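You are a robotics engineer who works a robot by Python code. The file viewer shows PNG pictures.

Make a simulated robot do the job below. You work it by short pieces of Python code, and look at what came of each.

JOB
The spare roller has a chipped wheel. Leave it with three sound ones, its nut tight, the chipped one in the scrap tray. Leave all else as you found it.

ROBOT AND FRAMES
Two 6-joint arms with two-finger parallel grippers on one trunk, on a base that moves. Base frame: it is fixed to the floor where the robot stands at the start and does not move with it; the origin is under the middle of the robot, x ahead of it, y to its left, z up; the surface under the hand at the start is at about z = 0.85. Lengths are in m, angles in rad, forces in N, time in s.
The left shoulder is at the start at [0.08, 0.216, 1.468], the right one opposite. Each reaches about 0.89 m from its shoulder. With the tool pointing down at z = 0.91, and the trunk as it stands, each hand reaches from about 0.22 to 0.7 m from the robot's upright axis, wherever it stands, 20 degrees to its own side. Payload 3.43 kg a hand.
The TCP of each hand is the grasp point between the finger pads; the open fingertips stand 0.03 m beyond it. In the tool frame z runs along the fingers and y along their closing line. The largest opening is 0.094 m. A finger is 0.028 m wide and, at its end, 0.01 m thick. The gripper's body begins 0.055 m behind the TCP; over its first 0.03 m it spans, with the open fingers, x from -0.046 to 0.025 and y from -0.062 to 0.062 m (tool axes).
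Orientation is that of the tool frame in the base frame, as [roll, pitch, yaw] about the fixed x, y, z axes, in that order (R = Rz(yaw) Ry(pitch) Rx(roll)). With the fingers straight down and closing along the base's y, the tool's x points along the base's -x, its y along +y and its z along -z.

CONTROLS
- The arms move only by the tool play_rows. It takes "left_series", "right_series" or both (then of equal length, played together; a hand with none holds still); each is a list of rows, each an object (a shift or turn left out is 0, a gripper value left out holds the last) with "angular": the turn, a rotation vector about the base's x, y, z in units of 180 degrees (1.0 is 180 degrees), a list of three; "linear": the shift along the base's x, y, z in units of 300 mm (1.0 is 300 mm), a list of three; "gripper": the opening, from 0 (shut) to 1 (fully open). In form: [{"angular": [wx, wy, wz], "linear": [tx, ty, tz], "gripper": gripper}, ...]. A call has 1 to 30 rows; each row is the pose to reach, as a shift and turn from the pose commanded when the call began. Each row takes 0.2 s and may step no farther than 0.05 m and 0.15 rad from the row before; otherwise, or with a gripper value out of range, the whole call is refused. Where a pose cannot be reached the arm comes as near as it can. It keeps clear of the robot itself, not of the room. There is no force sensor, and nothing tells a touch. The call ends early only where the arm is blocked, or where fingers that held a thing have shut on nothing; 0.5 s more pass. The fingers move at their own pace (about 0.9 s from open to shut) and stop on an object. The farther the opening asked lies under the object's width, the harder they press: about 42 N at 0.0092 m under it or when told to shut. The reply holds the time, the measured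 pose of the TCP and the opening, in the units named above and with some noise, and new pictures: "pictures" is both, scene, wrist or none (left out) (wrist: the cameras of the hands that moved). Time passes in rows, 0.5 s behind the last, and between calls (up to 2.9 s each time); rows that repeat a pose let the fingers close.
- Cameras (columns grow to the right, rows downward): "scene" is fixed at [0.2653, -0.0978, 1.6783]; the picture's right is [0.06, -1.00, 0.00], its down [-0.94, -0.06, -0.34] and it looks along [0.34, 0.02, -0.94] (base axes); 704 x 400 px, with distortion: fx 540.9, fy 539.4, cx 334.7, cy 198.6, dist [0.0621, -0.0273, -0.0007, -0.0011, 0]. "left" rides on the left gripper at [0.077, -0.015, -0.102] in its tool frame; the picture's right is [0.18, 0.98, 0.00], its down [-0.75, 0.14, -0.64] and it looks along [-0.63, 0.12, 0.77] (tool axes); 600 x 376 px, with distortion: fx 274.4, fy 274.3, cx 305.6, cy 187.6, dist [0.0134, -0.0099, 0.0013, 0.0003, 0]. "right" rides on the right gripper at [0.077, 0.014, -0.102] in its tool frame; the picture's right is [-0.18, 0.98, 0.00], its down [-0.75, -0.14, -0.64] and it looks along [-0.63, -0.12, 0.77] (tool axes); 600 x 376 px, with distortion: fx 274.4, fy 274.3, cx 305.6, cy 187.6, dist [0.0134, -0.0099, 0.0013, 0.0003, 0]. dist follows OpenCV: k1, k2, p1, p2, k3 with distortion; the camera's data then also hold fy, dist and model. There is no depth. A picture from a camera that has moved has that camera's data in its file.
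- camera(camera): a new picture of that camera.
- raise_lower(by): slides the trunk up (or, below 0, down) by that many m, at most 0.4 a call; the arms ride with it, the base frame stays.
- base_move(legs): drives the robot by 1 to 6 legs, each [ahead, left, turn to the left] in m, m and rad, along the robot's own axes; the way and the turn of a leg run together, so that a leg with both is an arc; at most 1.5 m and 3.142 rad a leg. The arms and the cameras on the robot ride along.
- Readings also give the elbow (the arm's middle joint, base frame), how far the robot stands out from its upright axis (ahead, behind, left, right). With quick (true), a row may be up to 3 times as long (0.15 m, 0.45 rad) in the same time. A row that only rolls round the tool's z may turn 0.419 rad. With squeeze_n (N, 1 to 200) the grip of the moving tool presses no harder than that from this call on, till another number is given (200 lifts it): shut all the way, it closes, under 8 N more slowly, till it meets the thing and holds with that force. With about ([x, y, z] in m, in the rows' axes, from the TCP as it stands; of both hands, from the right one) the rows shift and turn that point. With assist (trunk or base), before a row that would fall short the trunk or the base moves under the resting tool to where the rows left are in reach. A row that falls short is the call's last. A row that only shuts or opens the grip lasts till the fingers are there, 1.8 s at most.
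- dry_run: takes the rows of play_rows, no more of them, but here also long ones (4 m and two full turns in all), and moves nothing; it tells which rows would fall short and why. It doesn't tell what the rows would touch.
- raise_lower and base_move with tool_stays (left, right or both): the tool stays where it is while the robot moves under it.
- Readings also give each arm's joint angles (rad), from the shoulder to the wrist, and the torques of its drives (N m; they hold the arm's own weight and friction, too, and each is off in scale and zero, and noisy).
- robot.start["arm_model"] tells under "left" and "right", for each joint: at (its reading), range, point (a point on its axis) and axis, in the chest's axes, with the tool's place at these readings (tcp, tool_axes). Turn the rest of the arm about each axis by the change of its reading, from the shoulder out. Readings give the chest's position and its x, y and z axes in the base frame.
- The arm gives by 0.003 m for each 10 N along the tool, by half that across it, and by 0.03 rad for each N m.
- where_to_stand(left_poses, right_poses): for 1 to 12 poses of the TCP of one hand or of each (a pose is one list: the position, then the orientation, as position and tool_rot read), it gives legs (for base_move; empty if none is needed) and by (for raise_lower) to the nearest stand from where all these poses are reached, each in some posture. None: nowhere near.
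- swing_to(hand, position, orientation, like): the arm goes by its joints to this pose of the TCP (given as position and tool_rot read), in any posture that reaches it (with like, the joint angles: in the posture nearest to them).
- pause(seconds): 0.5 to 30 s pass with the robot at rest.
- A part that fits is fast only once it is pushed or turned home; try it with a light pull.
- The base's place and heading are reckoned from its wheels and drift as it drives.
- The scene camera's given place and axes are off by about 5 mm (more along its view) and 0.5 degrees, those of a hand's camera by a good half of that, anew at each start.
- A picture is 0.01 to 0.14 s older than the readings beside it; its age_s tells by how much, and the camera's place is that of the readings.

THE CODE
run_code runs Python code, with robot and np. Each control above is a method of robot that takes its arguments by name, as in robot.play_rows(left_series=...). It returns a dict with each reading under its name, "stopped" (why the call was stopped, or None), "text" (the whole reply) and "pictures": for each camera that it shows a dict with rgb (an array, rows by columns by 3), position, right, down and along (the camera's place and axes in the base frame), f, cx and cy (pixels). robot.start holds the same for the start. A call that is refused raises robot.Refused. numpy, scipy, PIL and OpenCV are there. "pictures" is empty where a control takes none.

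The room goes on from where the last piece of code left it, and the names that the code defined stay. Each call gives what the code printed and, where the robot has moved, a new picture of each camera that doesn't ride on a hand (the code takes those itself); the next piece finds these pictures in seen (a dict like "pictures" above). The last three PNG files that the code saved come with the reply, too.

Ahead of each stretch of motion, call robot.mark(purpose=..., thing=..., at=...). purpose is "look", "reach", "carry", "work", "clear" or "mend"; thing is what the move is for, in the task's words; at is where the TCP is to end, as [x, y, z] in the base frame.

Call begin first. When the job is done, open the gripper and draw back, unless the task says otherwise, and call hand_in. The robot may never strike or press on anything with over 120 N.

Request:
begin()

```text
The code runs in /workdir/runs/start0.
time: 0.0
left_position: [0.5934, 0.0392, 1.0587]
left_tool_rot: [-3.14, 0.001, 3.14]
left_finger_gap: 0.0938
left_joint angles: [-0.332, 0.588, 0.0, 1.342, 0.0, -1.93, 0.332]
left_joint torques: [-0.15, 19.13, 0.47, 6.85, 0.01, -0.07, -0.02]
left_elbow: [0.2999, 0.1391, 1.188]
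right_position: [0.4359, -0.3298, 0.9992]
right_tool_rot: [-3.141, 0.0, -3.141]
right_finger_gap: 0.0939
right_joint angles: [0.309, 0.084, 0.0, 1.904, 0.0, -1.988, -0.309]
right_joint torques: [0.24, 11.15, -1.14, 6.65, -0.06, -0.14, -0.02]
right_elbow: [0.1434, -0.2353, 1.1109]
trunk travel left (down, up): [-0.8, 0.04]
robot x, y, heading: [0.0006, -0.0012, 0.0]
stands out: [0.641, 0.332, 0.304, 0.391]
chest position: [0.0004, -0.0011, 1.468]
chest axes: [[1.0, 0.0, -0.0002], [0.0, 1.0, 0.0001], [0.0002, -0.0001, 1.0]]
at 0 s; pictures: scene
```

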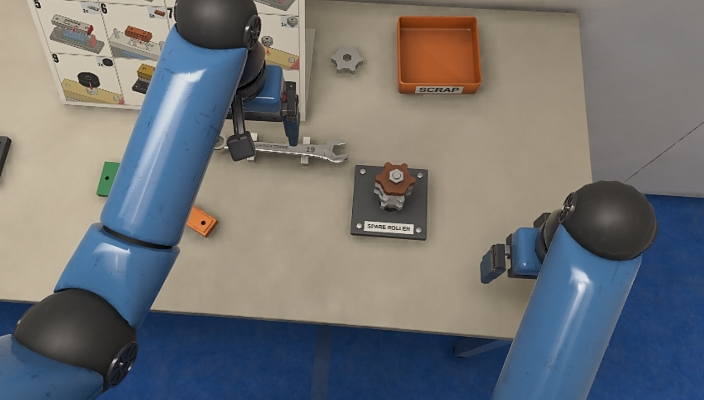

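```python
from PIL import Image
import cv2, json
print({k:(v if k not in('pictures','text') else '') for k,v in robot.start.items()})
def save(rgb,name,crop=None,s=1):
    im=Image.fromarray(np.asarray(rgb).astype(np.uint8))
    if crop: im=im.crop(crop)
    if s!=1: im=im.resize((int(im.width*s),int(im.height*s)),Image.LANCZOS)
    im.save(name)
P={}
for c in ['scene','left','right']:
    r=robot.camera(camera=c); P[c]=r['pictures'][c]
    print({k:v for k,v in P[c].items() if k!='rgb'})
    save(P[c]['rgb'],c+'.png',s=2)
```

```text
{'stopped': None, 'text': '', 'time': 0.0, 'left_position': [0.5934, 0.0392, 1.0587], 'left_tool_rot': [-3.14, 0.001, 3.14], 'left_finger_gap': 0.0938, 'left_joint angles': [-0.332, 0.588, 0.0, 1.342, 0.0, -1.93, 0.332], 'left_joint torques': [-0.15, 19.13, 0.47, 6.85, 0.01, -0.07, -0.02], 'left_elbow': [0.2999, 0.1391, 1.188], 'right_position': [0.4359, -0.3298, 0.9992], 'right_tool_rot': [-3.141, 0.0, -3.141], 'right_finger_gap': 0.0939, 'right_joint angles': [0.309, 0.084, 0.0, 1.904, 0.0, -1.988, -0.309], 'right_joint torques': [0.24, 11.15, -1.14, 6.65, -0.06, -0.14, -0.02], 'right_elbow': [0.1434, -0.2353, 1.1109], 'trunk travel left (down, up)': [-0.8, 0.04], 'robot x, y, heading': [0.0006, -0.0012, 0.0], 'stands out': [0.641, 0.332, 0.304, 0.391], 'chest position': [0.0004, -0.0011, 1.468], 'chest axes': [[1.0, 0.0, -0.0002], [0.0, 1.0, 0.0001], [0.0002, -0.0001, 1.0]], 'pictures': '', 'arm_model': {'left': {'at': [-0.33196, 0.58748, 0.0, 1.34233, -0.00017, -1.92964, 0.33091], 'range': [[-1.8675, 1.8675], [-1.15192, 2.16421], [0.0, 0.0], [0.03491, 2.56563], [-2.86234, 2.86234], [-2.00713, 2.00713], [-3.00197, 3.00197]], 'point': [[0.0796, 0.2157, 0.1021], [0.0797, 0.2157, 0.0002], [0.1367, 0.1961, -0.0903], [0.2988, 0.1402, -0.2809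], [0.401, 0.105, -0.2798], [0.5921, 0.0391, -0.2039], [0.5922, 0.0391, -0.2739]], 'axis': [[-0.0002, 0.0001, 1.0], [-0.3259, -0.9454, 0.0], [0.0, 0.0, 0.0], [-0.3259, -0.9454, 0.0], [-0.885, 0.3051, -0.3516], [-0.3258, -0.9454, -0.0003], [-0.0005, -0.0001, 1.0]], 'slides': [False, False, False, False, False, False, False], 'tcp': [0.5922, 0.0391, -0.4089], 'tool_axes': [[-1.0, 0.0009, -0.0005], [0.0009, 1.0, 0.0001], [0.0005, 0.0001, -1.0]]}, 'right': {'at': [0.30927, 0.08343, 0.0, 1.90468, 0.0, -1.9881, -0.30927], 'range': [[-1.8675, 1.8675], [-1.15192, 2.16421], [0.0, 0.0], [0.03491, 2.56563], [-2.86234, 2.86234], [-2.00713, 2.00713], [-3.00197, 3.00197]], 'point': [[0.0796, -0.2155, 0.1021], [0.0797, -0.2155, 0.0002], [0.0883, -0.2183, -0.1081], [0.1436, -0.236, -0.3578], [0.2464, -0.2688, -0.3505], [0.4344, -0.3289, -0.2629], [0.4344, -0.3289, -0.3329]], 'axis': [[0.0002, -0.0001, -1.0], [-0.3043, -0.9526, 0.0], [0.0, 0.0, 0.0], [-0.3043, -0.9526, 0.0], [0.8707, -0.2782, 0.4055], [-0.3044, -0.9526, 0.0001], [0.0002, -0.0001, -1.0]], 'slides': [False, False, False, False, False, False, False], 'tcp': [0.4345, -0.3289, -0.4679], 'tool_axes': [[-1.0, 0.0001, -0.0002], [0.0001, 1.0, -0.0001], [0.0002, -0.0001, -1.0]]}}}
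{'position': array([ 0.2653, -0.0978,  1.6783]), 'right': array([ 0.0616, -0.9981,  0.    ]), 'down': array([-0.939, -0.058, -0.339]), 'along': array([ 0.3384,  0.0209, -0.9408]), 'f': 540.9, 'cx': 334.7, 'cy': 198.6, 'fy': 539.4, 'dist': array([ 0.0621, -0.0273, -0.0007, -0.0011,  0.    ]), 'model': 'radial', 'age_s': 0.083}
{'position': array([0.5141, 0.0248, 1.1598]), 'right': array([-1.811e-01,  9.835e-01,  8.000e-04]), 'down': array([0.7548, 0.1384, 0.6411]), 'along': array([ 0.6305,  0.1168, -0.7675]), 'f': 274.4, 'cx': 305.6, 'cy': 187.6, 'fy': 274.3, 'dist': array([ 0.0134, -0.0099,  0.0013,  0.0003,  0.    ]), 'model': 'radial', 'age_s': 0.037}
{'position': array([ 0.3583, -0.3149,  1.1016]), 'right': array([1.852e-01, 9.827e-01, 4.000e-04]), 'down': array([ 0.753 , -0.1422,  0.6424]), 'along': array([ 0.6313, -0.1185, -0.7664]), 'f': 274.4, 'cx': 305.6, 'cy': 187.6, 'fy': 274.3, 'dist': array([ 0.0134, -0.0099,  0.0013,  0.0003,  0.    ]), 'model': 'radial', 'age_s': 0.039}
at 0 s; pictures: scene.png, left.png, right.png
```

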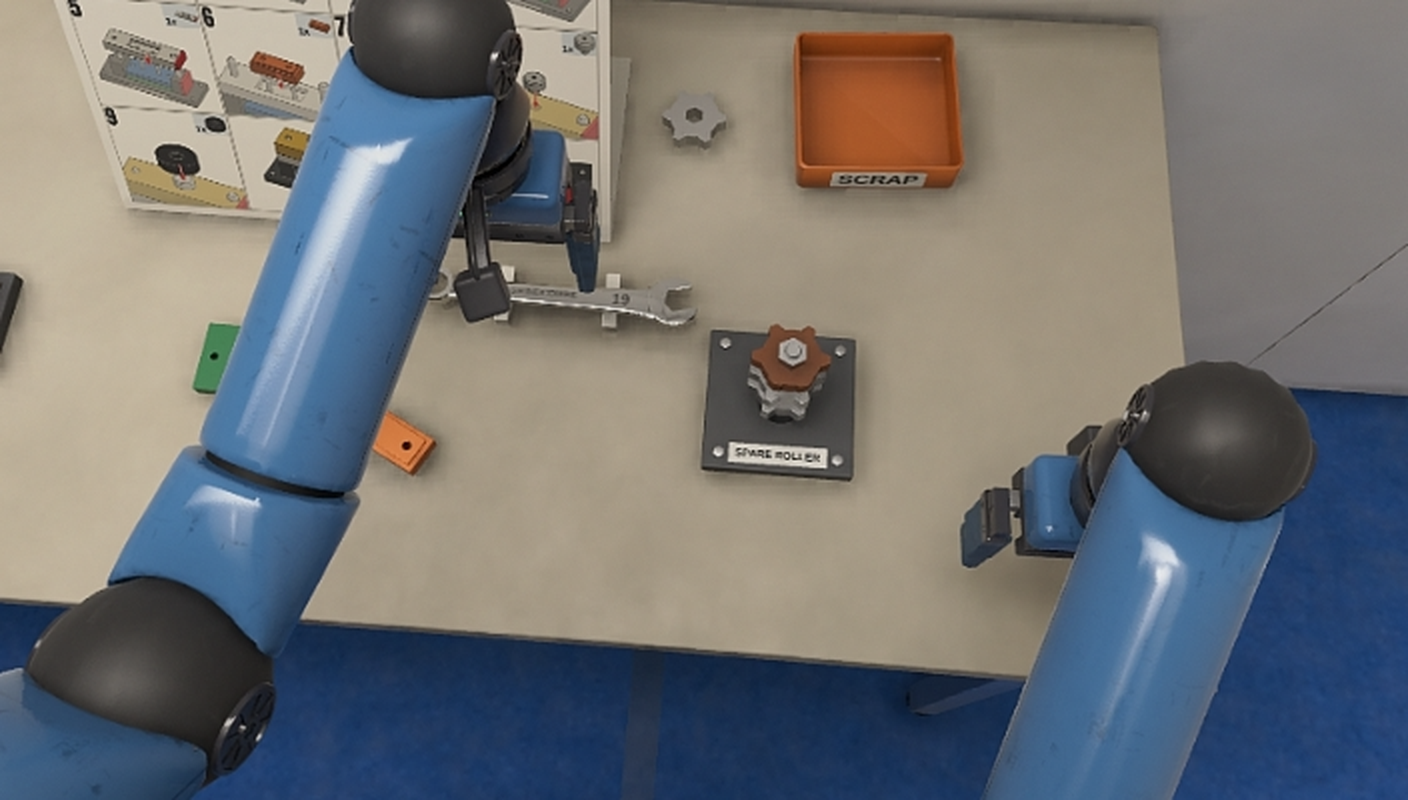

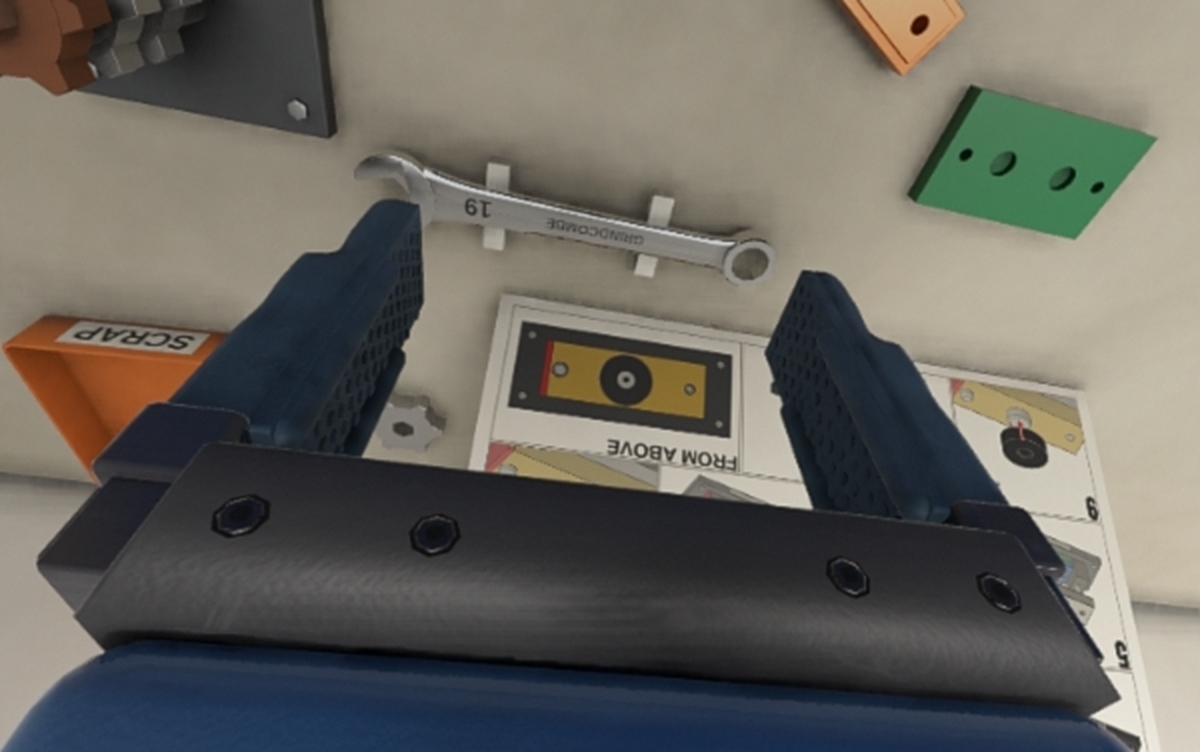

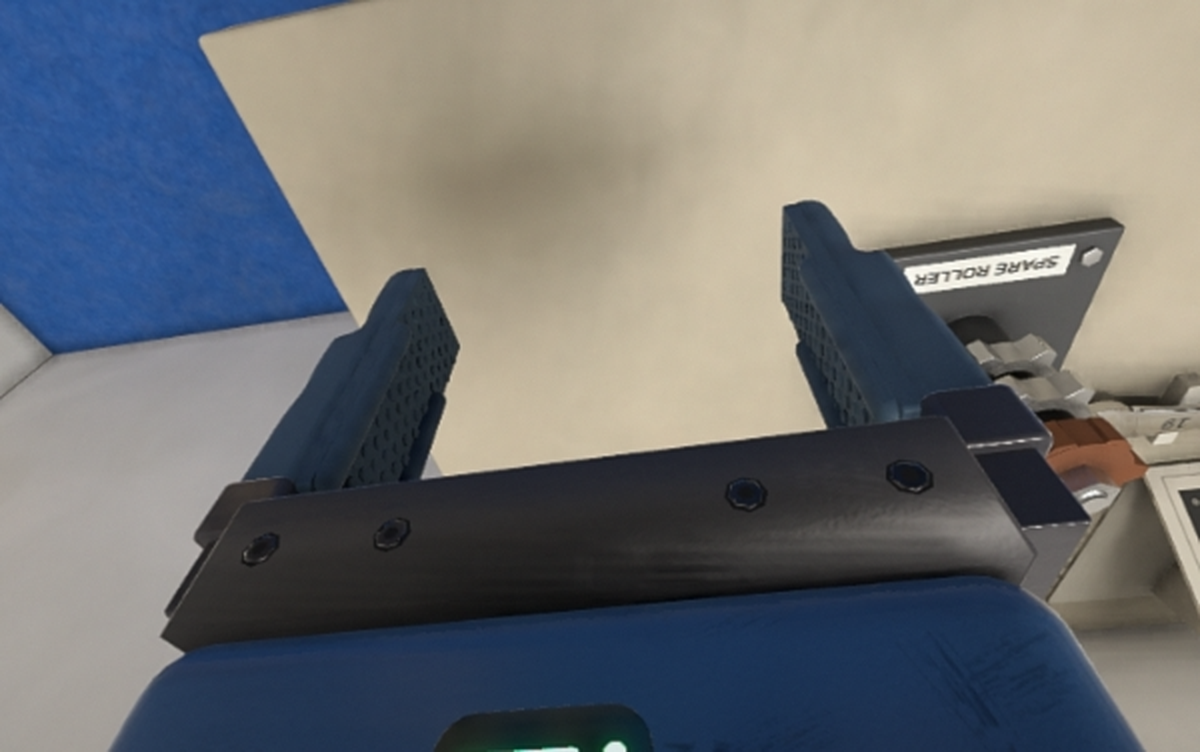

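```python
def avg(c,n=8):
    ps=[robot.camera(camera=c)['pictures'][c] for _ in range(n)]
    p=dict(ps[-1]); p['rgb']=np.mean([q['rgb'].astype(float) for q in ps],0)
    for k in ('position','right','down','along'): p[k]=np.mean([q[k] for q in ps],0)
    return p
S=avg('scene');L=avg('left');Rr=avg('right')
save(S['rgb'],'a.png',(340,140,440,250),8)
save(S['rgb'],'b.png',(290,20,400,180),6)
a=Image.fromarray(L['rgb'].astype(np.uint8)).crop((0,0,180,100)).resize((1080,600),Image.LANCZOS).rotate(180)
b=Image.fromarray(Rr['rgb'].astype(np.uint8)).crop((420,100,600,280)).resize((1080,1080),Image.LANCZOS).rotate(180)
im=Image.new('RGB',(1080,1680));im.paste(a,(0,0));im.paste(b,(0,600));im.save('c.png')
print(robot.camera(camera='scene')['text'])
```

```text
taken
at 0 s; pictures: a.png, b.png, c.png
```

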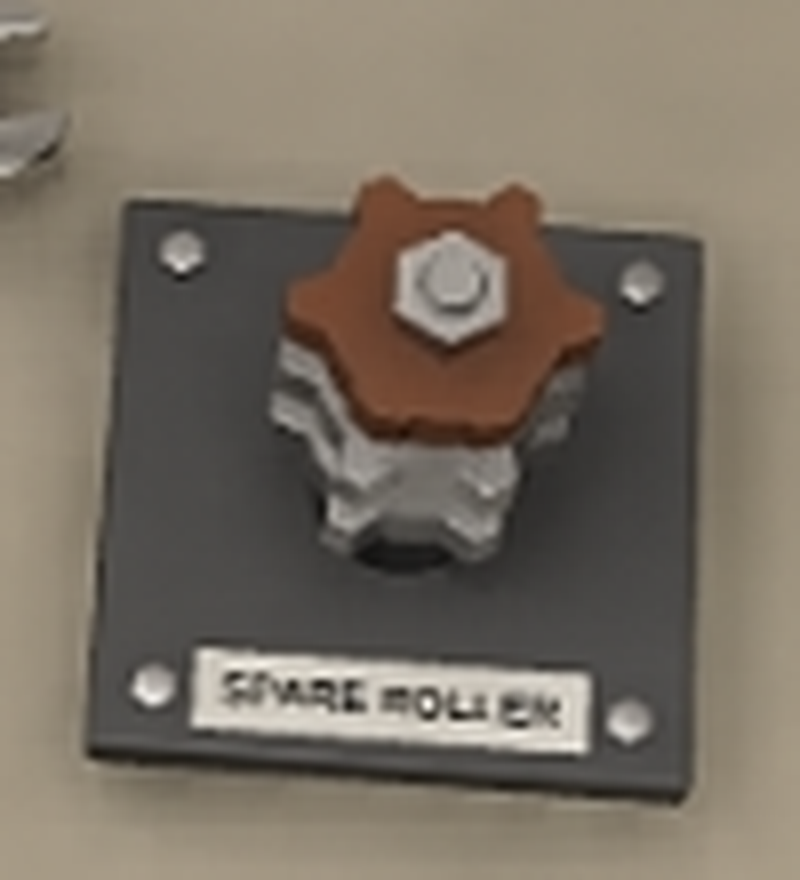

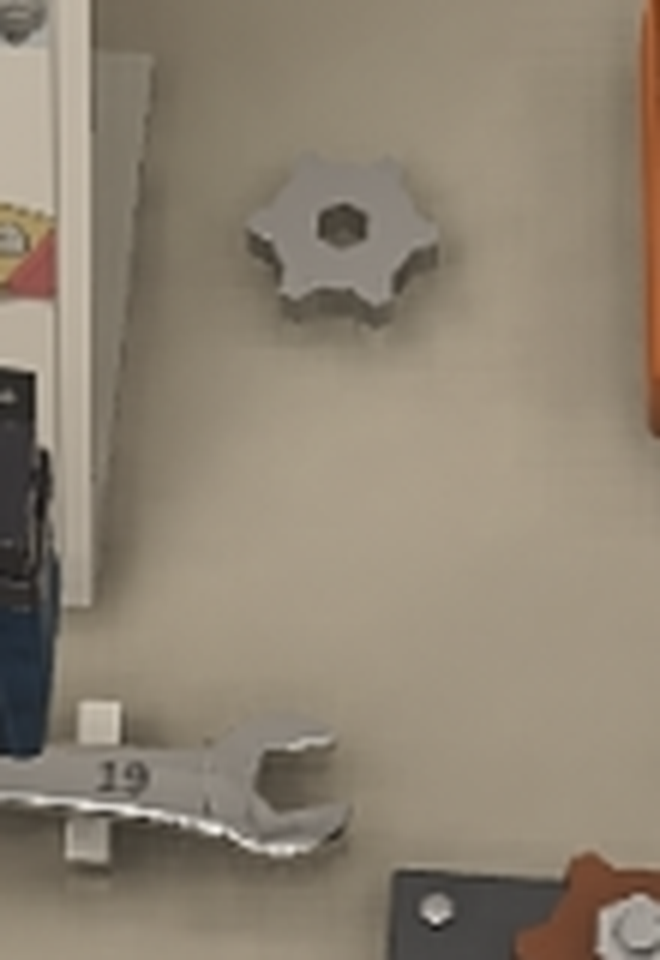

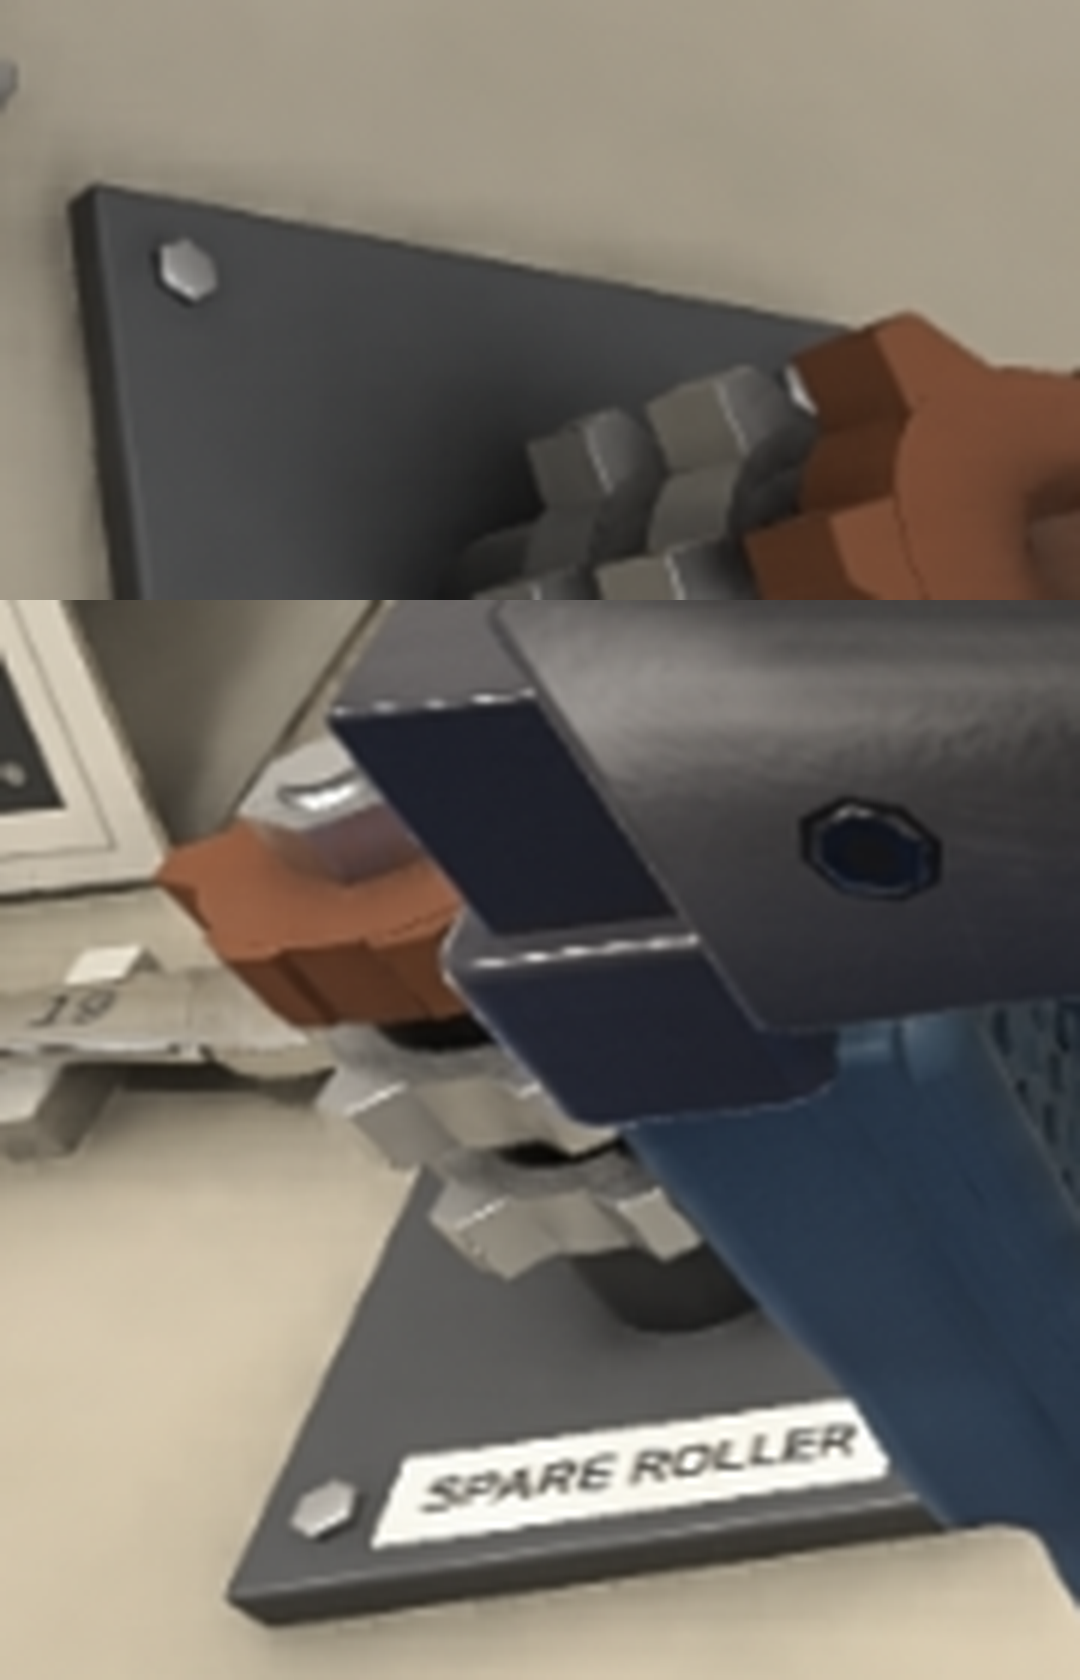

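```python
from scipy.spatial.transform import Rotation as Rot
def KD(p): return np.array([[p['f'],0,p['cx']],[0,p.get('fy',p['f']),p['cy']],[0,0,1]]),np.array(p['dist'],float)
def CM(p): return np.array([p['right'],p['down'],p['along']]).T
def ray(p,u,v):
    K,D=KD(p); x=cv2.undistortPoints(np.array([[[u,v]]],float),K,D)[0,0]
    d=CM(p)@np.array([x[0],x[1],1]); return np.array(p['position']),d/np.linalg.norm(d)
def onz(p,u,v,z):
    o,d=ray(p,u,v); return o+d*(z-o[2])/d[2]
def proj(p,X):
    X=np.atleast_2d(X); K,D=KD(p); Y=(X-p['position'])@np.linalg.inv(CM(p)).T
    return cv2.projectPoints(Y.astype(float),np.zeros(3),np.zeros(3),K,D)[0][:,0]
def tri(obs):
    A=np.zeros((3,3));b=np.zeros(3);rs=[]
    for p,u,v in obs:
        o,d=ray(p,u,v);M=np.eye(3)-np.outer(d,d);A+=M;b+=M@o;rs.append((o,M))
    X=np.linalg.solve(A,b);return X.round(4),[round(float(np.linalg.norm(M@(X-o))),4) for o,M in rs]
np.set_printoptions(precision=4,suppress=True,linewidth=150)
def ca(x,y): return (340+x/8-.5,140+y/8-.5)
def cb(x,y): return (290+x/6-.5,20+y/6-.5)
def cl(x,y): return (180-x/6-.5,100-y/6-.5)
def cr(x,y): return (600-x/6-.5,280-(y-600)/6-.5)
print('bolt far left',tri([(S,*ca(181,250)),(L,*cl(187,268))]))
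print('plate corner far left',tri([(S,*ca(125,201)),(L,*cl(97,185))]))
print('bolt near left',tri([(S,*ca(152,685)),(Rr,*cr(322,1508))]))
print('plate corner near left',tri([(S,*ca(86,748)),(Rr,*cr(228,1597))]))
print('stud top',tri([(S,*ca(454,278)),(Rr,*cr(325,775))]))
print('tooth left',tri([(S,*ca(287,297)),(Rr,*cr(160,870))]))
print('loose wheel',tri([(S,*cb(343,224)),(L,403/2-.5,428/2-.5)]))
print('19',tri([(S,*cb(122,777)),(L,478/2-.5,208/2-.5),(Rr,*cr(75,1005))]))
for n,xy in dict(fl=(181,250),fr=(641,282),nl=(152,685),nr=(629,718)).items(): print(n,onz(S,*ca(*xy),0.862))
```

```text
bolt far left (array([ 0.6182, -0.1222,  0.8489]), [0.0023, 0.0023])
plate corner far left (array([ 0.6304, -0.11  ,  0.8459]), [0.0028, 0.0028])
bolt near left (array([ 0.5153, -0.1203,  0.8728]), [0.0019, 0.0019])
plate corner near left (array([ 0.5037, -0.1084,  0.8689]), [0.0027, 0.0027])
stud top (array([ 0.5617, -0.1665,  0.9706]), [0.0001, 0.0001])
tooth left (array([ 0.5619, -0.1384,  0.9583]), [0.0006, 0.0006])
loose wheel (array([ 0.83  , -0.0805,  0.864 ]), [0.0058, 0.0058])
19 (array([ 0.6461, -0.0296,  0.8678]), [0.0059, 0.0047, 0.0025])
fl [ 0.6101 -0.1214  0.862 ]
fr [ 0.6087 -0.2151  0.862 ]
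nl [ 0.5168 -0.1199  0.862 ]
nr [ 0.5158 -0.2136  0.862 ]
at 0 s; pictures: none, as the robot has not moved
```

```python
from scipy.optimize import least_squares
AM=robot.start['arm_model']
def fk(h,q,full=False):
    m=AM[h];R=np.eye(3);t=np.zeros(3);ax=[];pt=[]
    for i in range(7):
        a=np.array(m['axis'][i]);p=np.array(m['point'][i])
        ax.append(R@a);pt.append(R@p+t)
        if np.linalg.norm(a)<.5: continue
        Ri=Rot.from_rotvec(a/np.linalg.norm(a)*(q[i]-m['at'][i])).as_matrix()
        t=t+R@(p-Ri@p);R=R@Ri
    X=R@np.array(m['tcp'])+t;RT=R@np.array(m['tool_axes']).T
    return (X,RT,np.array(ax),np.array(pt)) if full else (X,RT)
RD=np.diag([-1.,1,-1])
def Rz(a): return Rot.from_rotvec([0,0,a]).as_matrix()
def Ry(a): return Rot.from_rotvec([0,a,0]).as_matrix()
def Rx(a): return Rot.from_rotvec([a,0,0]).as_matrix()
def ik(h,X,R,chest,q0=None):
    m=AM[h];idx=[0,1,3,4,5,6];lo=np.array(m['range'])[idx,0];hi=np.array(m['range'])[idx,1]
    def ex(x): q=np.zeros(7);q[idx]=x;return q
    def f(x):
        p,r=fk(h,ex(x));return np.r_[p+chest-X,0.3*Rot.from_matrix(r@R.T).as_rotvec()]
    s=least_squares(f,np.clip(np.array(q0 if q0 is not None else m['at'])[idx],lo+1e-3,hi-1e-3),bounds=(lo,hi))
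    return ex(s.x).round(2),round(np.linalg.norm(s.fun),4)
print('tray',[onz(S,u,v,0.89) for u,v in [(398,17),(476,17),(481,83),(398,82)]])
print('board bottom',tri([(S,305,120),(L,502/2,294/2)]),tri([(S,62,103),(L,1084/2,390/2)]))
print('board red corner',tri([(S,299,69),(L,485/2,470/2)]), 'nine',tri([(S,55.5,58),(L,1092/2,507/2)]))
print('foot',onz(S,*cb(153,55),.855))
print('table edge',onz(S,150,310,.85),onz(S,510,337,.85),onz(S,578,13,.85))
for b in (0.12,0.16,0.2):
  for dz in (0.04,0,-0.06,-0.12):
    ch=np.array([b,0,1.468+dz])
    print(b,dz,'nut',ik('right',np.array([.562,-.167,1.03]),RD,ch)[1],'wheel',[ik('right',np.array([.83,-.08,.885]),Ry(-t)@RD,ch)[1] for t in (0,.2,.35,.5)],'tray',ik('right',np.array([.82,-.23,.89]),RD,ch)[1])
print(robot.where_to_stand(right_poses=[[.562,-.167,1.03,3.1416,0,3.1416],[.83,-.08,.885,3.1416,0,3.1416],[.82,-.23,.89,3.1416,0,3.1416]],left_poses=[[.645,.05,.885,3.1416,0,3.1416],[.56,-.01,1.02,3.1416,0,3.1416]]))
save(L['rgb'],'a.png',(160,60,400,160),6)
save(S['rgb'],'b.png',(200,120,360,180),8)
```

```text
tray [array([ 0.8933, -0.17  ,  0.89  ]), array([ 0.9006, -0.3055,  0.89  ]), array([ 0.7688, -0.3111,  0.89  ]), array([ 0.7629, -0.1732,  0.89  ])]
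board bottom (array([ 0.7195, -0.0152,  0.8309]), [0.0058, 0.0058]) (array([0.6911, 0.3742, 0.887 ]), [0.0025, 0.0025])
board red corner (array([ 0.7255, -0.007 ,  0.9799]), [0.0103, 0.0103]) nine (array([0.7302, 0.3604, 0.9548]), [0.0013, 0.0013])
foot [ 0.8867 -0.0238  0.855 ]
table edge [0.3681 0.1863 0.85  ] [ 0.3614 -0.3516  0.85  ] [ 0.9506 -0.5005  0.85  ]
0.12 0.04 nut 0.0 wheel [np.float64(0.0741), np.float64(0.049), np.float64(0.0332), np.float64(0.0209)] tray 0.0539
0.12 0 nut 0.0179 wheel [np.float64(0.0551), np.float64(0.0285), np.float64(0.0113), np.float64(0.0)] tray 0.0348
0.12 -0.06 nut 0.0601 wheel [np.float64(0.0299), np.float64(0.0013), np.float64(0.0), np.float64(0.0)] tray 0.0095
0.12 -0.12 nut 0.1016 wheel [np.float64(0.0089), np.float64(0.0), np.float64(0.0), np.float64(0.0)] tray 0.0
0.16 0.04 nut 0.0 wheel [np.float64(0.0457), np.float64(0.0203), np.float64(0.0044), np.float64(0.0)] tray 0.0251
0.16 0 nut 0.021 wheel [np.float64(0.0261), np.float64(0.0), np.float64(0.0), np.float64(0.0)] tray 0.0053
0.16 -0.06 nut 0.0627 wheel [np.float64(0.0002), np.float64(0.0), np.float64(0.0), np.float64(0.0)] tray 0.0
0.16 -0.12 nut 0.104 wheel [np.float64(0.0), np.float64(0.0), np.float64(0.0), np.float64(0.0)] tray 0.0
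0.2 0.04 nut 0.0 wheel [np.float64(0.0179), np.float64(0.0), np.float64(0.0), np.float64(0.0)] tray 0.0
0.2 0 nut 0.0208 wheel [np.float64(0.0), np.float64(0.0), np.float64(0.0), np.float64(0.0)] tray 0.0
0.2 -0.06 nut 0.0619 wheel [np.float64(0.0), np.float64(0.0), np.float64(0.0), np.float64(0.0)] tray 0.0
0.2 -0.12 nut 0.1027 wheel [np.float64(0.0), np.float64(0.0), np.float64(0.0), np.float64(0.0)] tray 0.0
{'stopped': None, 'text': 'legs: None\nby: None', 'legs': None, 'by': None, 'pictures': {}}
at 0 s; pictures: scene, a.png, b.png
```

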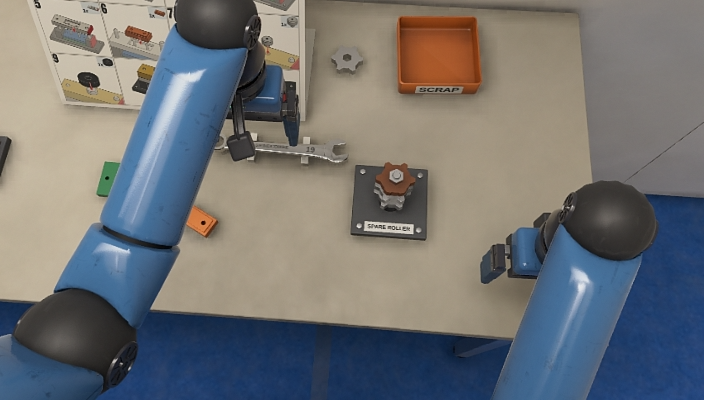

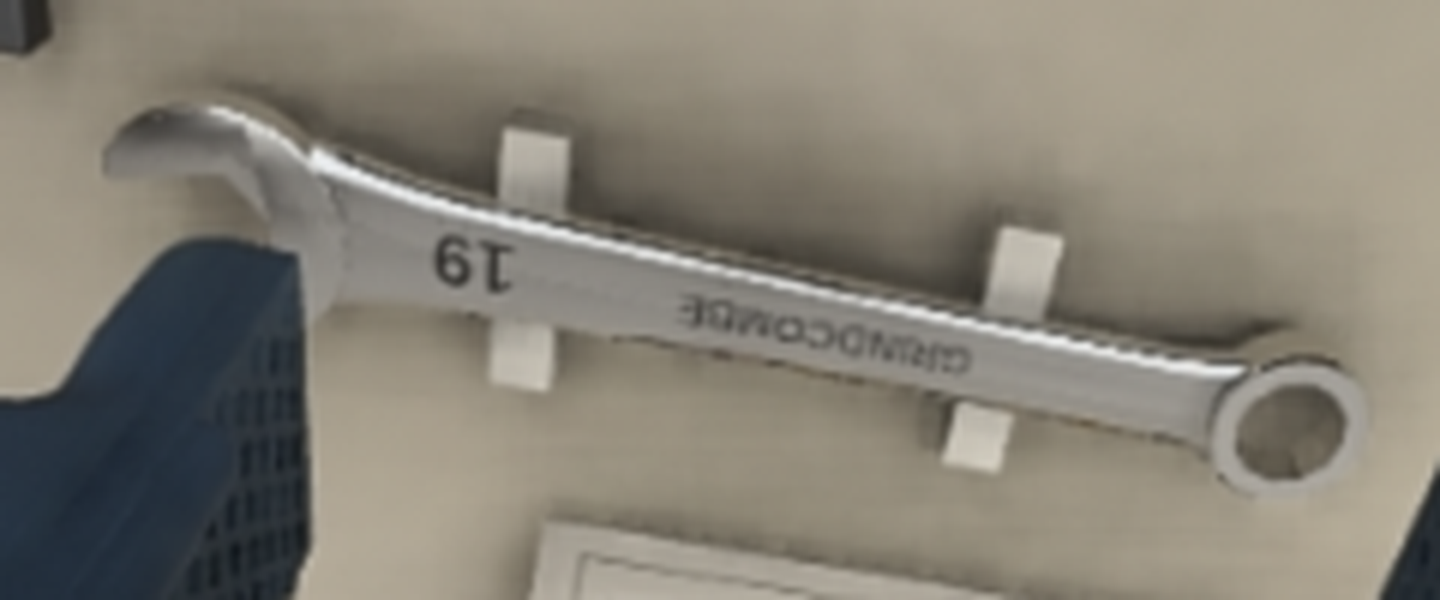

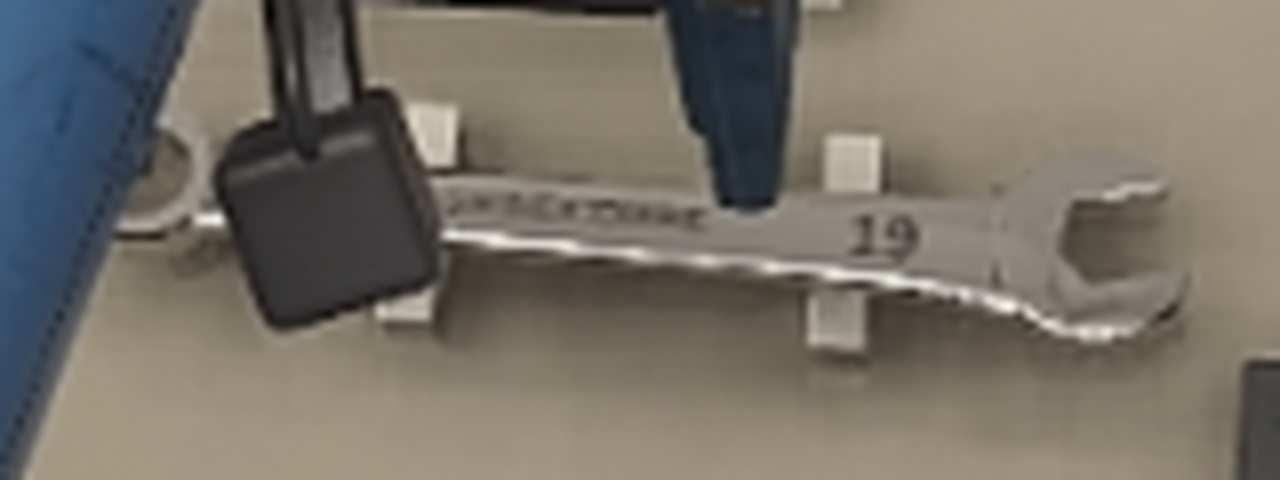

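```python
def cl2(x,y): return (160+x/6-.5,60+y/6-.5)
def cs2(x,y): return (200+x/8-.5,120+y/8-.5)
for z in (0.865,0.875):
  print(z)
  for n,xy in dict(ring=(1290,432),ringin=(1212,425),r2a=(1003,228),r2b=(1063,236),r2c=(945,460),r2d=(1000,470),r1a=(505,128),r1b=(570,135),r1c=(492,380),r1d=(548,390),h1=(1130,342),h2=(1115,430),h3=(850,285),h4=(835,378),h5=(600,228),h6=(590,330),n19=(473,262),jawtip=(105,175),jawin=(228,175)).items(): print(' ',n,onz(L,*cl2(*xy),z))
for n,xy in dict(ring=(148,172),r1a=(865,345),r1b=(808,342),r1c=(882,135),r1d=(826,133),r2c=(458,104),r2a=(432,320),n19=(882,236),j1=(1165,185),j2=(1072,200),j3=(1185,272),j4=(1090,287)).items(): print(' S',n,onz(S,*cs2(*xy),.872))
# finger tip corners in tool frame
def tool(r,h): return np.array(r[h+'_position']),Rot.from_euler('xyz',r[h+'_tool_rot']).as_matrix()
for h,p,pts in (('left',L,[(805,272,1),(767,352,1),(420,205,-1),(424,300,-1)]),('right',Rr,[(424,268,-1),(459,347,-1),(783,207,1),(782,300,1)])):
    X,R=tool(robot.start,h)
    for u,v,s in pts:
        o,d=ray(p,u/2-.5,v/2-.5);o=R.T@(o-X);d=R.T@d
        print(h,o+d*(0.03-o[2])/d[2],o+d*(s*0.047-o[1])/d[1])
print(robot.dry_run(right_series=[{'linear':[0,0,0.03/.3]},{'linear':[0,0,0.06/.3]}])['text'])
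save(np.rot90(Rr['rgb'],2),'a.png',(0,120,100,210),10)
```

```text
0.865
  ring [0.6554 0.1348 0.865 ]
  ringin [0.6568 0.1191 0.865 ]
  r2a [0.6252 0.069  0.865 ]
  r2b [0.6247 0.0802 0.865 ]
  r2c [0.674  0.0685 0.865 ]
  r2d [0.6742 0.08   0.865 ]
  r1a [ 0.6236 -0.0212  0.865 ]
  r1b [ 0.6227 -0.0099  0.865 ]
  r1c [ 0.6727 -0.0219  0.865 ]
  r1d [ 0.6729 -0.011   0.865 ]
  h1 [0.6426 0.0981 0.865 ]
  h2 [0.6613 0.1004 0.865 ]
  h3 [0.641  0.0434 0.865 ]
  h4 [0.6602 0.0437 0.865 ]
  h5 [ 0.6386 -0.0035  0.865 ]
  h6 [ 0.6589 -0.0039  0.865 ]
  n19 [ 0.6493 -0.0261  0.865 ]
  jawtip [ 0.6449 -0.0912  0.865 ]
  jawin [ 0.6409 -0.0696  0.865 ]
0.875
  ring [0.6507 0.1311 0.875 ]
  ringin [0.6519 0.1159 0.875 ]
  r2a [0.6215 0.0675 0.875 ]
  r2b [0.621  0.0783 0.875 ]
  r2c [0.6686 0.067  0.875 ]
  r2d [0.6688 0.0781 0.875 ]
  r1a [ 0.6199 -0.0197  0.875 ]
  r1b [ 0.619  -0.0087  0.875 ]
  r1c [ 0.6674 -0.0203  0.875 ]
  r1d [ 0.6675 -0.0098  0.875 ]
  h1 [0.6383 0.0956 0.875 ]
  h2 [0.6563 0.0979 0.875 ]
  h3 [0.6367 0.0427 0.875 ]
  h4 [0.6553 0.0431 0.875 ]
  h5 [ 0.6344 -0.0025  0.875 ]
  h6 [ 0.654  -0.0029  0.875 ]
  n19 [ 0.6447 -0.0244  0.875 ]
  jawtip [ 0.6405 -0.0873  0.875 ]
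  jawin [ 0.6366 -0.0664  0.875 ]
 S ring [0.644  0.1174 0.872 ]
 S r1a [ 0.6147 -0.0322  0.872 ]
 S r1b [ 0.6146 -0.0206  0.872 ]
 S r1c [ 0.6621 -0.032   0.872 ]
 S r1d [ 0.6618 -0.0205  0.872 ]
 S r2c [0.6636 0.0559 0.872 ]
 S r2a [0.6147 0.0558 0.872 ]
 S n19 [ 0.6392 -0.0338  0.872 ]
 S j1 [ 0.6543 -0.091   0.872 ]
 S j2 [ 0.6497 -0.0721  0.872 ]
 S j3 [ 0.635  -0.0961  0.872 ]
 S j4 [ 0.6304 -0.077   0.872 ]
left [0.0169 0.0499 0.03  ] [0.0197 0.047  0.0241]
left [-0.0106  0.0496  0.03  ] [-0.007   0.047   0.0247]
left [ 0.0172 -0.051   0.03  ] [ 0.024  -0.047   0.0156]
left [-0.0106 -0.0509  0.03  ] [-0.0009 -0.047   0.0158]
right [ 0.0155 -0.0484  0.03  ] [ 0.0168 -0.047   0.0271]
right [-0.0116 -0.0487  0.03  ] [-0.0091 -0.047   0.0264]
right [0.0148 0.0466 0.03  ] [0.014  0.047  0.0317]
right [-0.0128  0.0466  0.03  ] [-0.0139  0.047   0.0316]
right hand would fall short: row 1, 2 (row 1: joint 5 at its end (1 is at the shoulder); short by 0.022 m and 0.0 rad; no clear posture reaches the last pose from here; it does with the base -0.141 m ahead and 0.141 to the left; it does with the tool turned by [0.0, -0.262, 0.0] rad about the base axes; with assist the robot looks for a place from which the rows are in reach)
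at 0 s; pictures: scene, a.png
```

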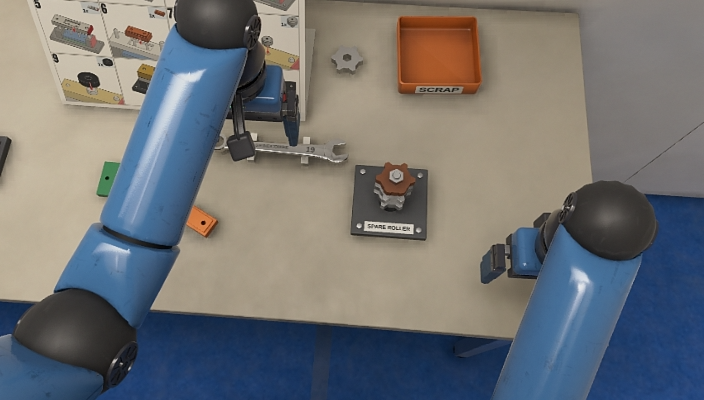

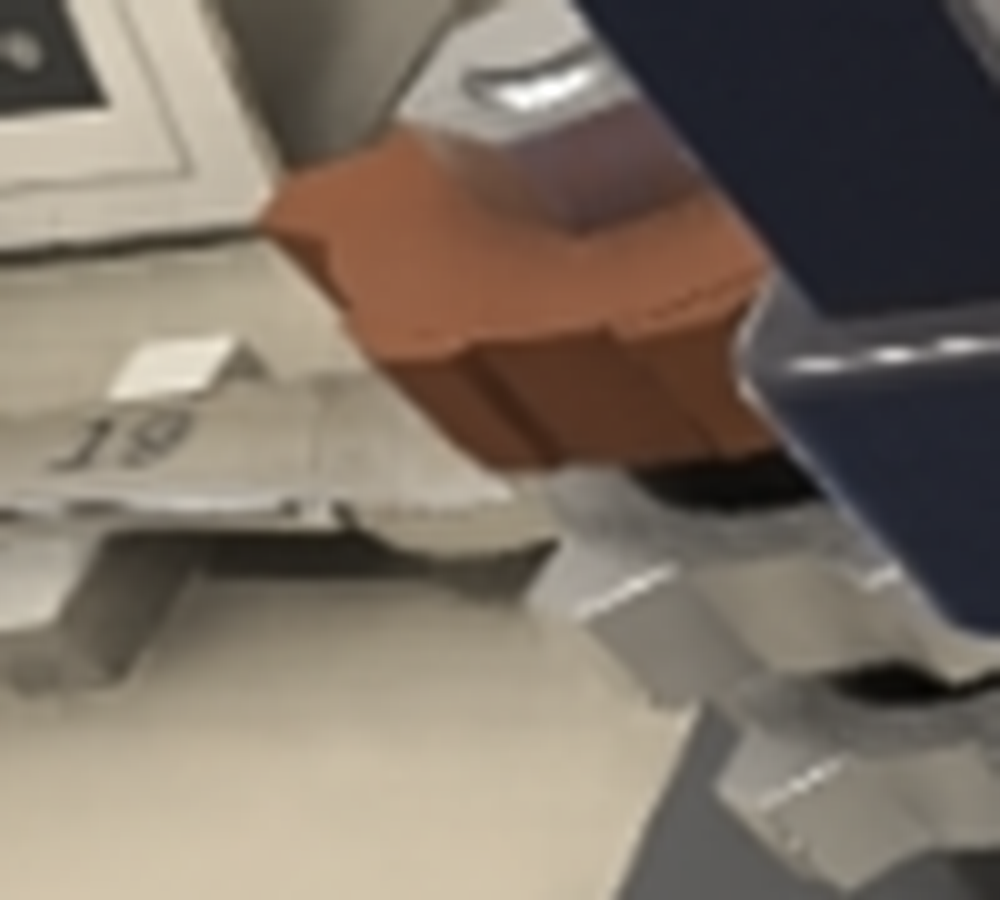

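```python
from scipy.spatial.transform import Slerp
from scipy.interpolate import PchipInterpolator
CMD={'left':[np.array(robot.start['left_position']),RD.copy()],'right':[np.array(robot.start['right_position']),RD.copy()]}
GR={'left':1.0,'right':1.0}
LAST=dict(robot.start)
def yaw_of(R): M=R@RD.T; return np.arctan2(M[1,0],M[0,0])
def show(r,hs=('left','right')):
    global LAST; LAST=r
    print('t',r['time'],'stopped',r['stopped'],'chest',r['chest position'])
    for h in hs:
        X,R=tool(r,h)
        print(h,X,'err mm',((X-CMD[h][0])*1000).round(1),'yaw',round(np.degrees(yaw_of(R)),2),'rot err deg',np.degrees(Rot.from_matrix(R@CMD[h][1].T).as_rotvec()).round(2),'gap',r[h+'_finger_gap'],'\n  q',r[h+'_joint angles'],'tau',r[h+'_joint torques'])
def rows(h,poses):
    X0,R0=CMD[h];out=[]
    for X,R,g in poses:
        d={'linear':((np.array(X)-X0)/.3).tolist(),'angular':(Rot.from_matrix(R@R0.T).as_rotvec()/np.pi).tolist()}
        if g is not None: d['gripper']=float(g)
        out.append(d)
    return out
def path(h,pts,R=None,g=None,v=0.04,w=0.14,n=None,rspan=(0,1),gat=0):
    X0,R0=CMD[h];R=R0 if R is None else R
    Pp=np.array([X0]+[np.array(p,float) for p in pts]);d=np.r_[0,np.cumsum(np.linalg.norm(np.diff(Pp,axis=0),axis=1)+1e-7)]
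    f=PchipInterpolator(d/d[-1],Pp);rv=Rot.from_matrix(R@R0.T).as_rotvec()
    for N in range(n or 1,200):
        t=np.arange(N+1)/N;s=t-0.5*np.sin(2*np.pi*t)/(2*np.pi)
        sr=np.clip((t-rspan[0])/(rspan[1]-rspan[0]),0,1);sr=sr-0.2*np.sin(2*np.pi*sr)/(2*np.pi)
        Xs=f(s)
        if np.linalg.norm(np.diff(Xs,axis=0),axis=1).max()<=v and np.diff(sr).max()*np.linalg.norm(rv)<=w: break
    return [(Xs[i],Rot.from_rotvec(rv*sr[i]).as_matrix()@R0,g if t[i]>=gat else None) for i in range(1,N+1)]
def play(left=None,right=None,dry=False,quiet=False,**kw):
    d={h:list(p) for h,p in (('left',left),('right',right)) if p}
    N=max(len(p) for p in d.values())
    for p in d.values(): p+= [p[-1]]*(N-len(p))
    a={h+'_series':rows(h,p) for h,p in d.items()}
    if dry: print(N,'rows',robot.dry_run(**a)['text']);return
    r=robot.play_rows(**a,**kw)
    for h,p in d.items(): CMD[h]=[np.array(p[-1][0],float),p[-1][1]]
    global LAST; LAST=r
    if not quiet or r['stopped']: show(r,list(d))
    if r['stopped']: print(r['text'])
    return r
def grip(h,g,**kw): return play(**{h:[(CMD[h][0],CMD[h][1],g)]},**kw)
V={'S0':S,'L0':L,'R0':Rr}
robot.mark(purpose='reach',thing='spanner',at=[0.645,0.042,0.96])
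r=play(left=path('left',[[0.645,0.042,0.96]],Rz(np.radians(-91))@RD,g=0.5))
print(r['text'])
V['L1']=avg('left');V['S1']=avg('scene');save(V['L1']['rgb'],'a.png',s=2);save(V['S1']['rgb'],'b.png',s=2)
```

```text
t 3.3 stopped None chest [0.0007, -0.0012, 1.468]
left [0.6458 0.0412 0.9595] err mm [ 0.8 -0.8 -0.5] yaw -91.08 rot err deg [-0.06 -0.15 -0.08] gap 0.0472 
  q [-0.3, 0.77, 0.0, 0.7, 0.0, -1.468, -1.29] tau [-0.27, 21.12, 0.93, 7.17, -0.08, -0.17, -0.04]
time: 3.3
left_position: [0.6458, 0.0412, 0.9595]
left_tool_rot: [3.139, 0.001, 1.552]
left_finger_gap: 0.0472
left_joint angles: [-0.3, 0.77, 0.0, 0.7, 0.0, -1.468, -1.29]
left_joint torques: [-0.27, 21.12, 0.93, 7.17, -0.08, -0.17, -0.04]
left_elbow: [0.3457, 0.1338, 1.2358]
right_position: [0.4363, -0.3299, 0.9987]
right_tool_rot: [-3.141, 0.0, -3.141]
right_finger_gap: 0.0939
right_joint angles: [0.309, 0.084, 0.0, 1.902, 0.0, -1.988, -0.309]
right_joint torques: [0.31, 11.54, -0.97, 6.51, -0.04, -0.16, -0.02]
right_elbow: [0.1434, -0.2353, 1.1109]
left joints allow a turn about the tool's z of: [1.571, -4.189]
trunk travel left (down, up): [-0.8, 0.04]
robot x, y, heading: [0.0006, -0.0012, 0.0]
stands out: [0.694, 0.332, 0.304, 0.391]
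chest position: [0.0007, -0.0012, 1.468]
chest axes: [[1.0, 0.0, -0.0004], [0.0, 1.0, 0.0001], [0.0004, -0.0001, 1.0]]
at 3 s; pictures: scene, a.png, b.png
```

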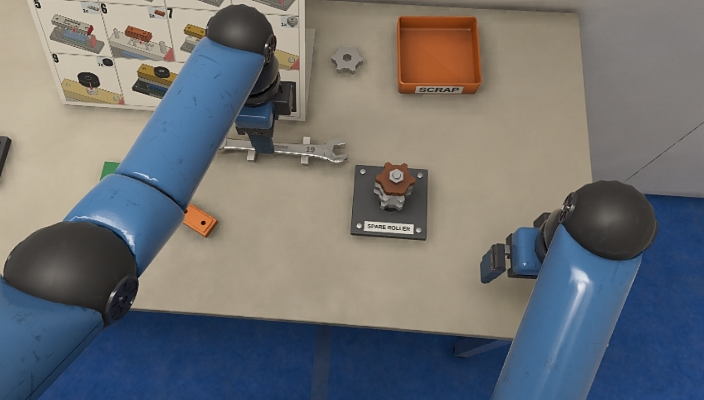

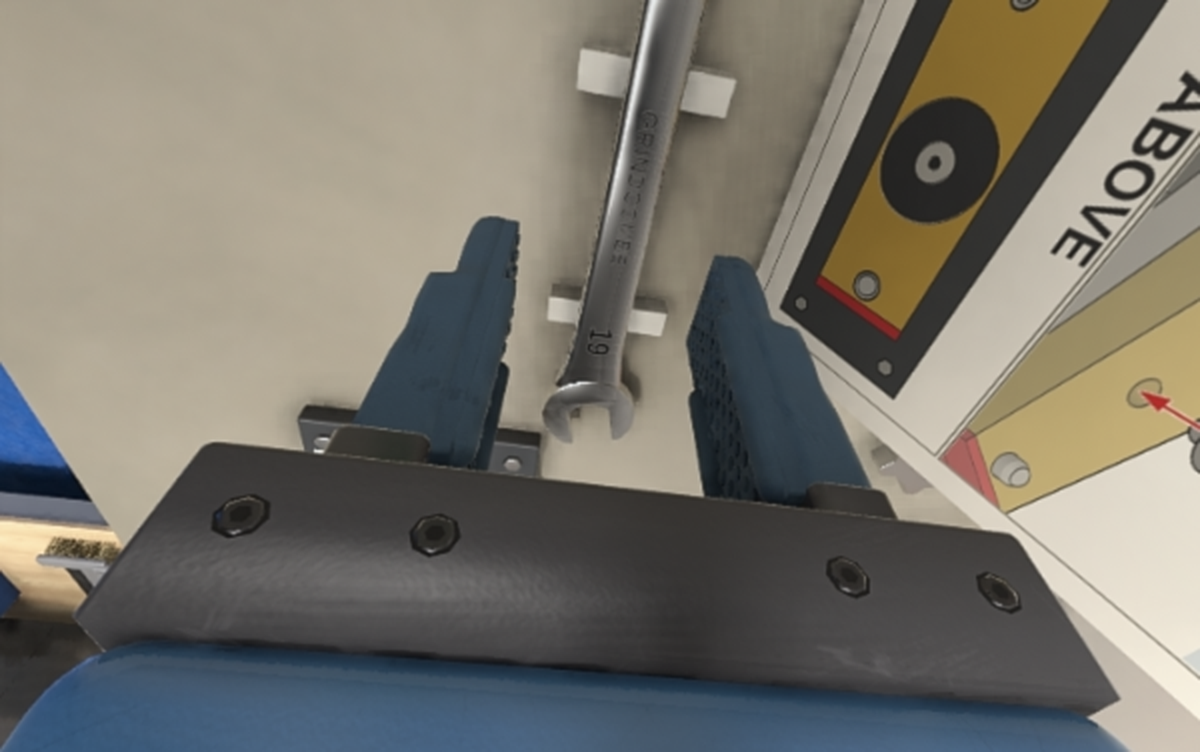

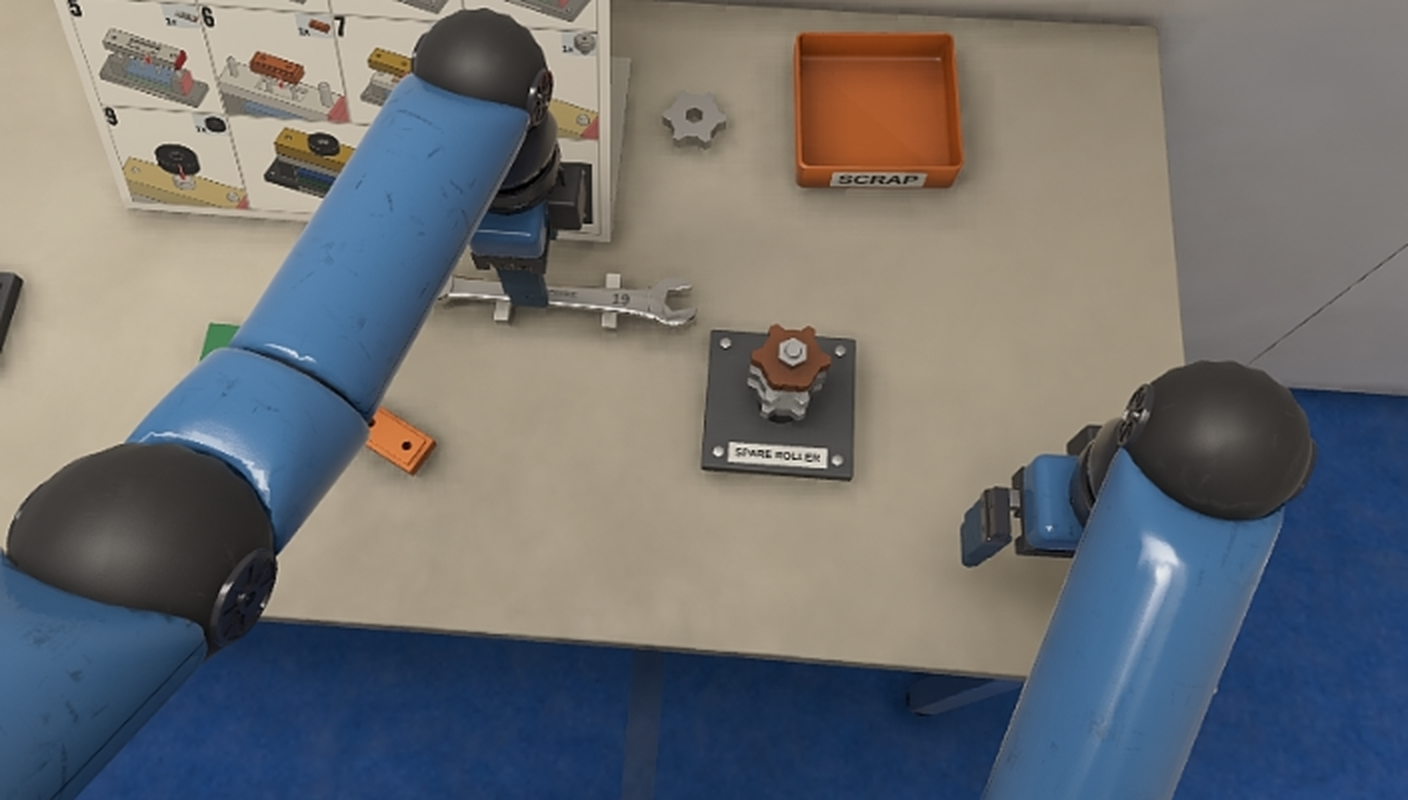

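```python
from PIL import ImageDraw
for i in range(4):
    r=robot.camera(camera='left');print(r['pictures']['left']['position'],r['pictures']['left']['along'],list(r.keys()))
def zoom(p,box,s,name=None,pts=None,lines=None,gamma=1,step=10):
    a=np.clip(p['rgb'],0,255).astype(float)
    if gamma!=1: a=255*(a/255)**gamma
    im=Image.fromarray(a.astype(np.uint8)).crop(box);im=im.resize((im.width*s,im.height*s),Image.BICUBIC);d=ImageDraw.Draw(im)
    T=lambda u,v:((u-box[0]+.5)*s,(v-box[1]+.5)*s)
    for u in range(-(-box[0]//step)*step,box[2],step): x=T(u,0)[0];d.line([x,0,x,6],fill='yellow');d.text((x+2,6),str(u),fill='yellow')
    for v in range(-(-box[1]//step)*step,box[3],step): y=T(0,v)[1];d.line([0,y,6,y],fill='yellow');d.text((8,y-4),str(v),fill='yellow')
    if pts is not None:
        for u,v in pts: x,y=T(u,v);d.ellipse([x-2,y-2,x+2,y+2],fill='red')
    for ln in lines or []: d.line([T(*q) for q in ln],fill=(0,255,0),width=1)
    if name: im.save(name)
    return im
def un(box,s): return lambda x,y:(box[0]+x/s-.5,box[1]+y/s-.5)
zoom(V['L1'],(210,10,400,250),5,'a.png')
zoom(V['L0'],(130,30,420,230),5,'b.png')
zoom(V['L1'],(370,0,600,260),4,'c.png')
```

```text
[0.6307 0.1187 1.061 ] [ 0.1054 -0.6343 -0.7658] ['stopped', 'text', 'taken', 'pictures']
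[0.6307 0.1187 1.061 ] [ 0.1054 -0.6343 -0.7658] ['stopped', 'text', 'taken', 'pictures']
[0.6307 0.1187 1.061 ] [ 0.1054 -0.6343 -0.7658] ['stopped', 'text', 'taken', 'pictures']
[0.6307 0.1187 1.061 ] [ 0.1054 -0.6343 -0.7658] ['stopped', 'text', 'taken', 'pictures']
at 3 s; pictures: a.png, b.png, c.png
```

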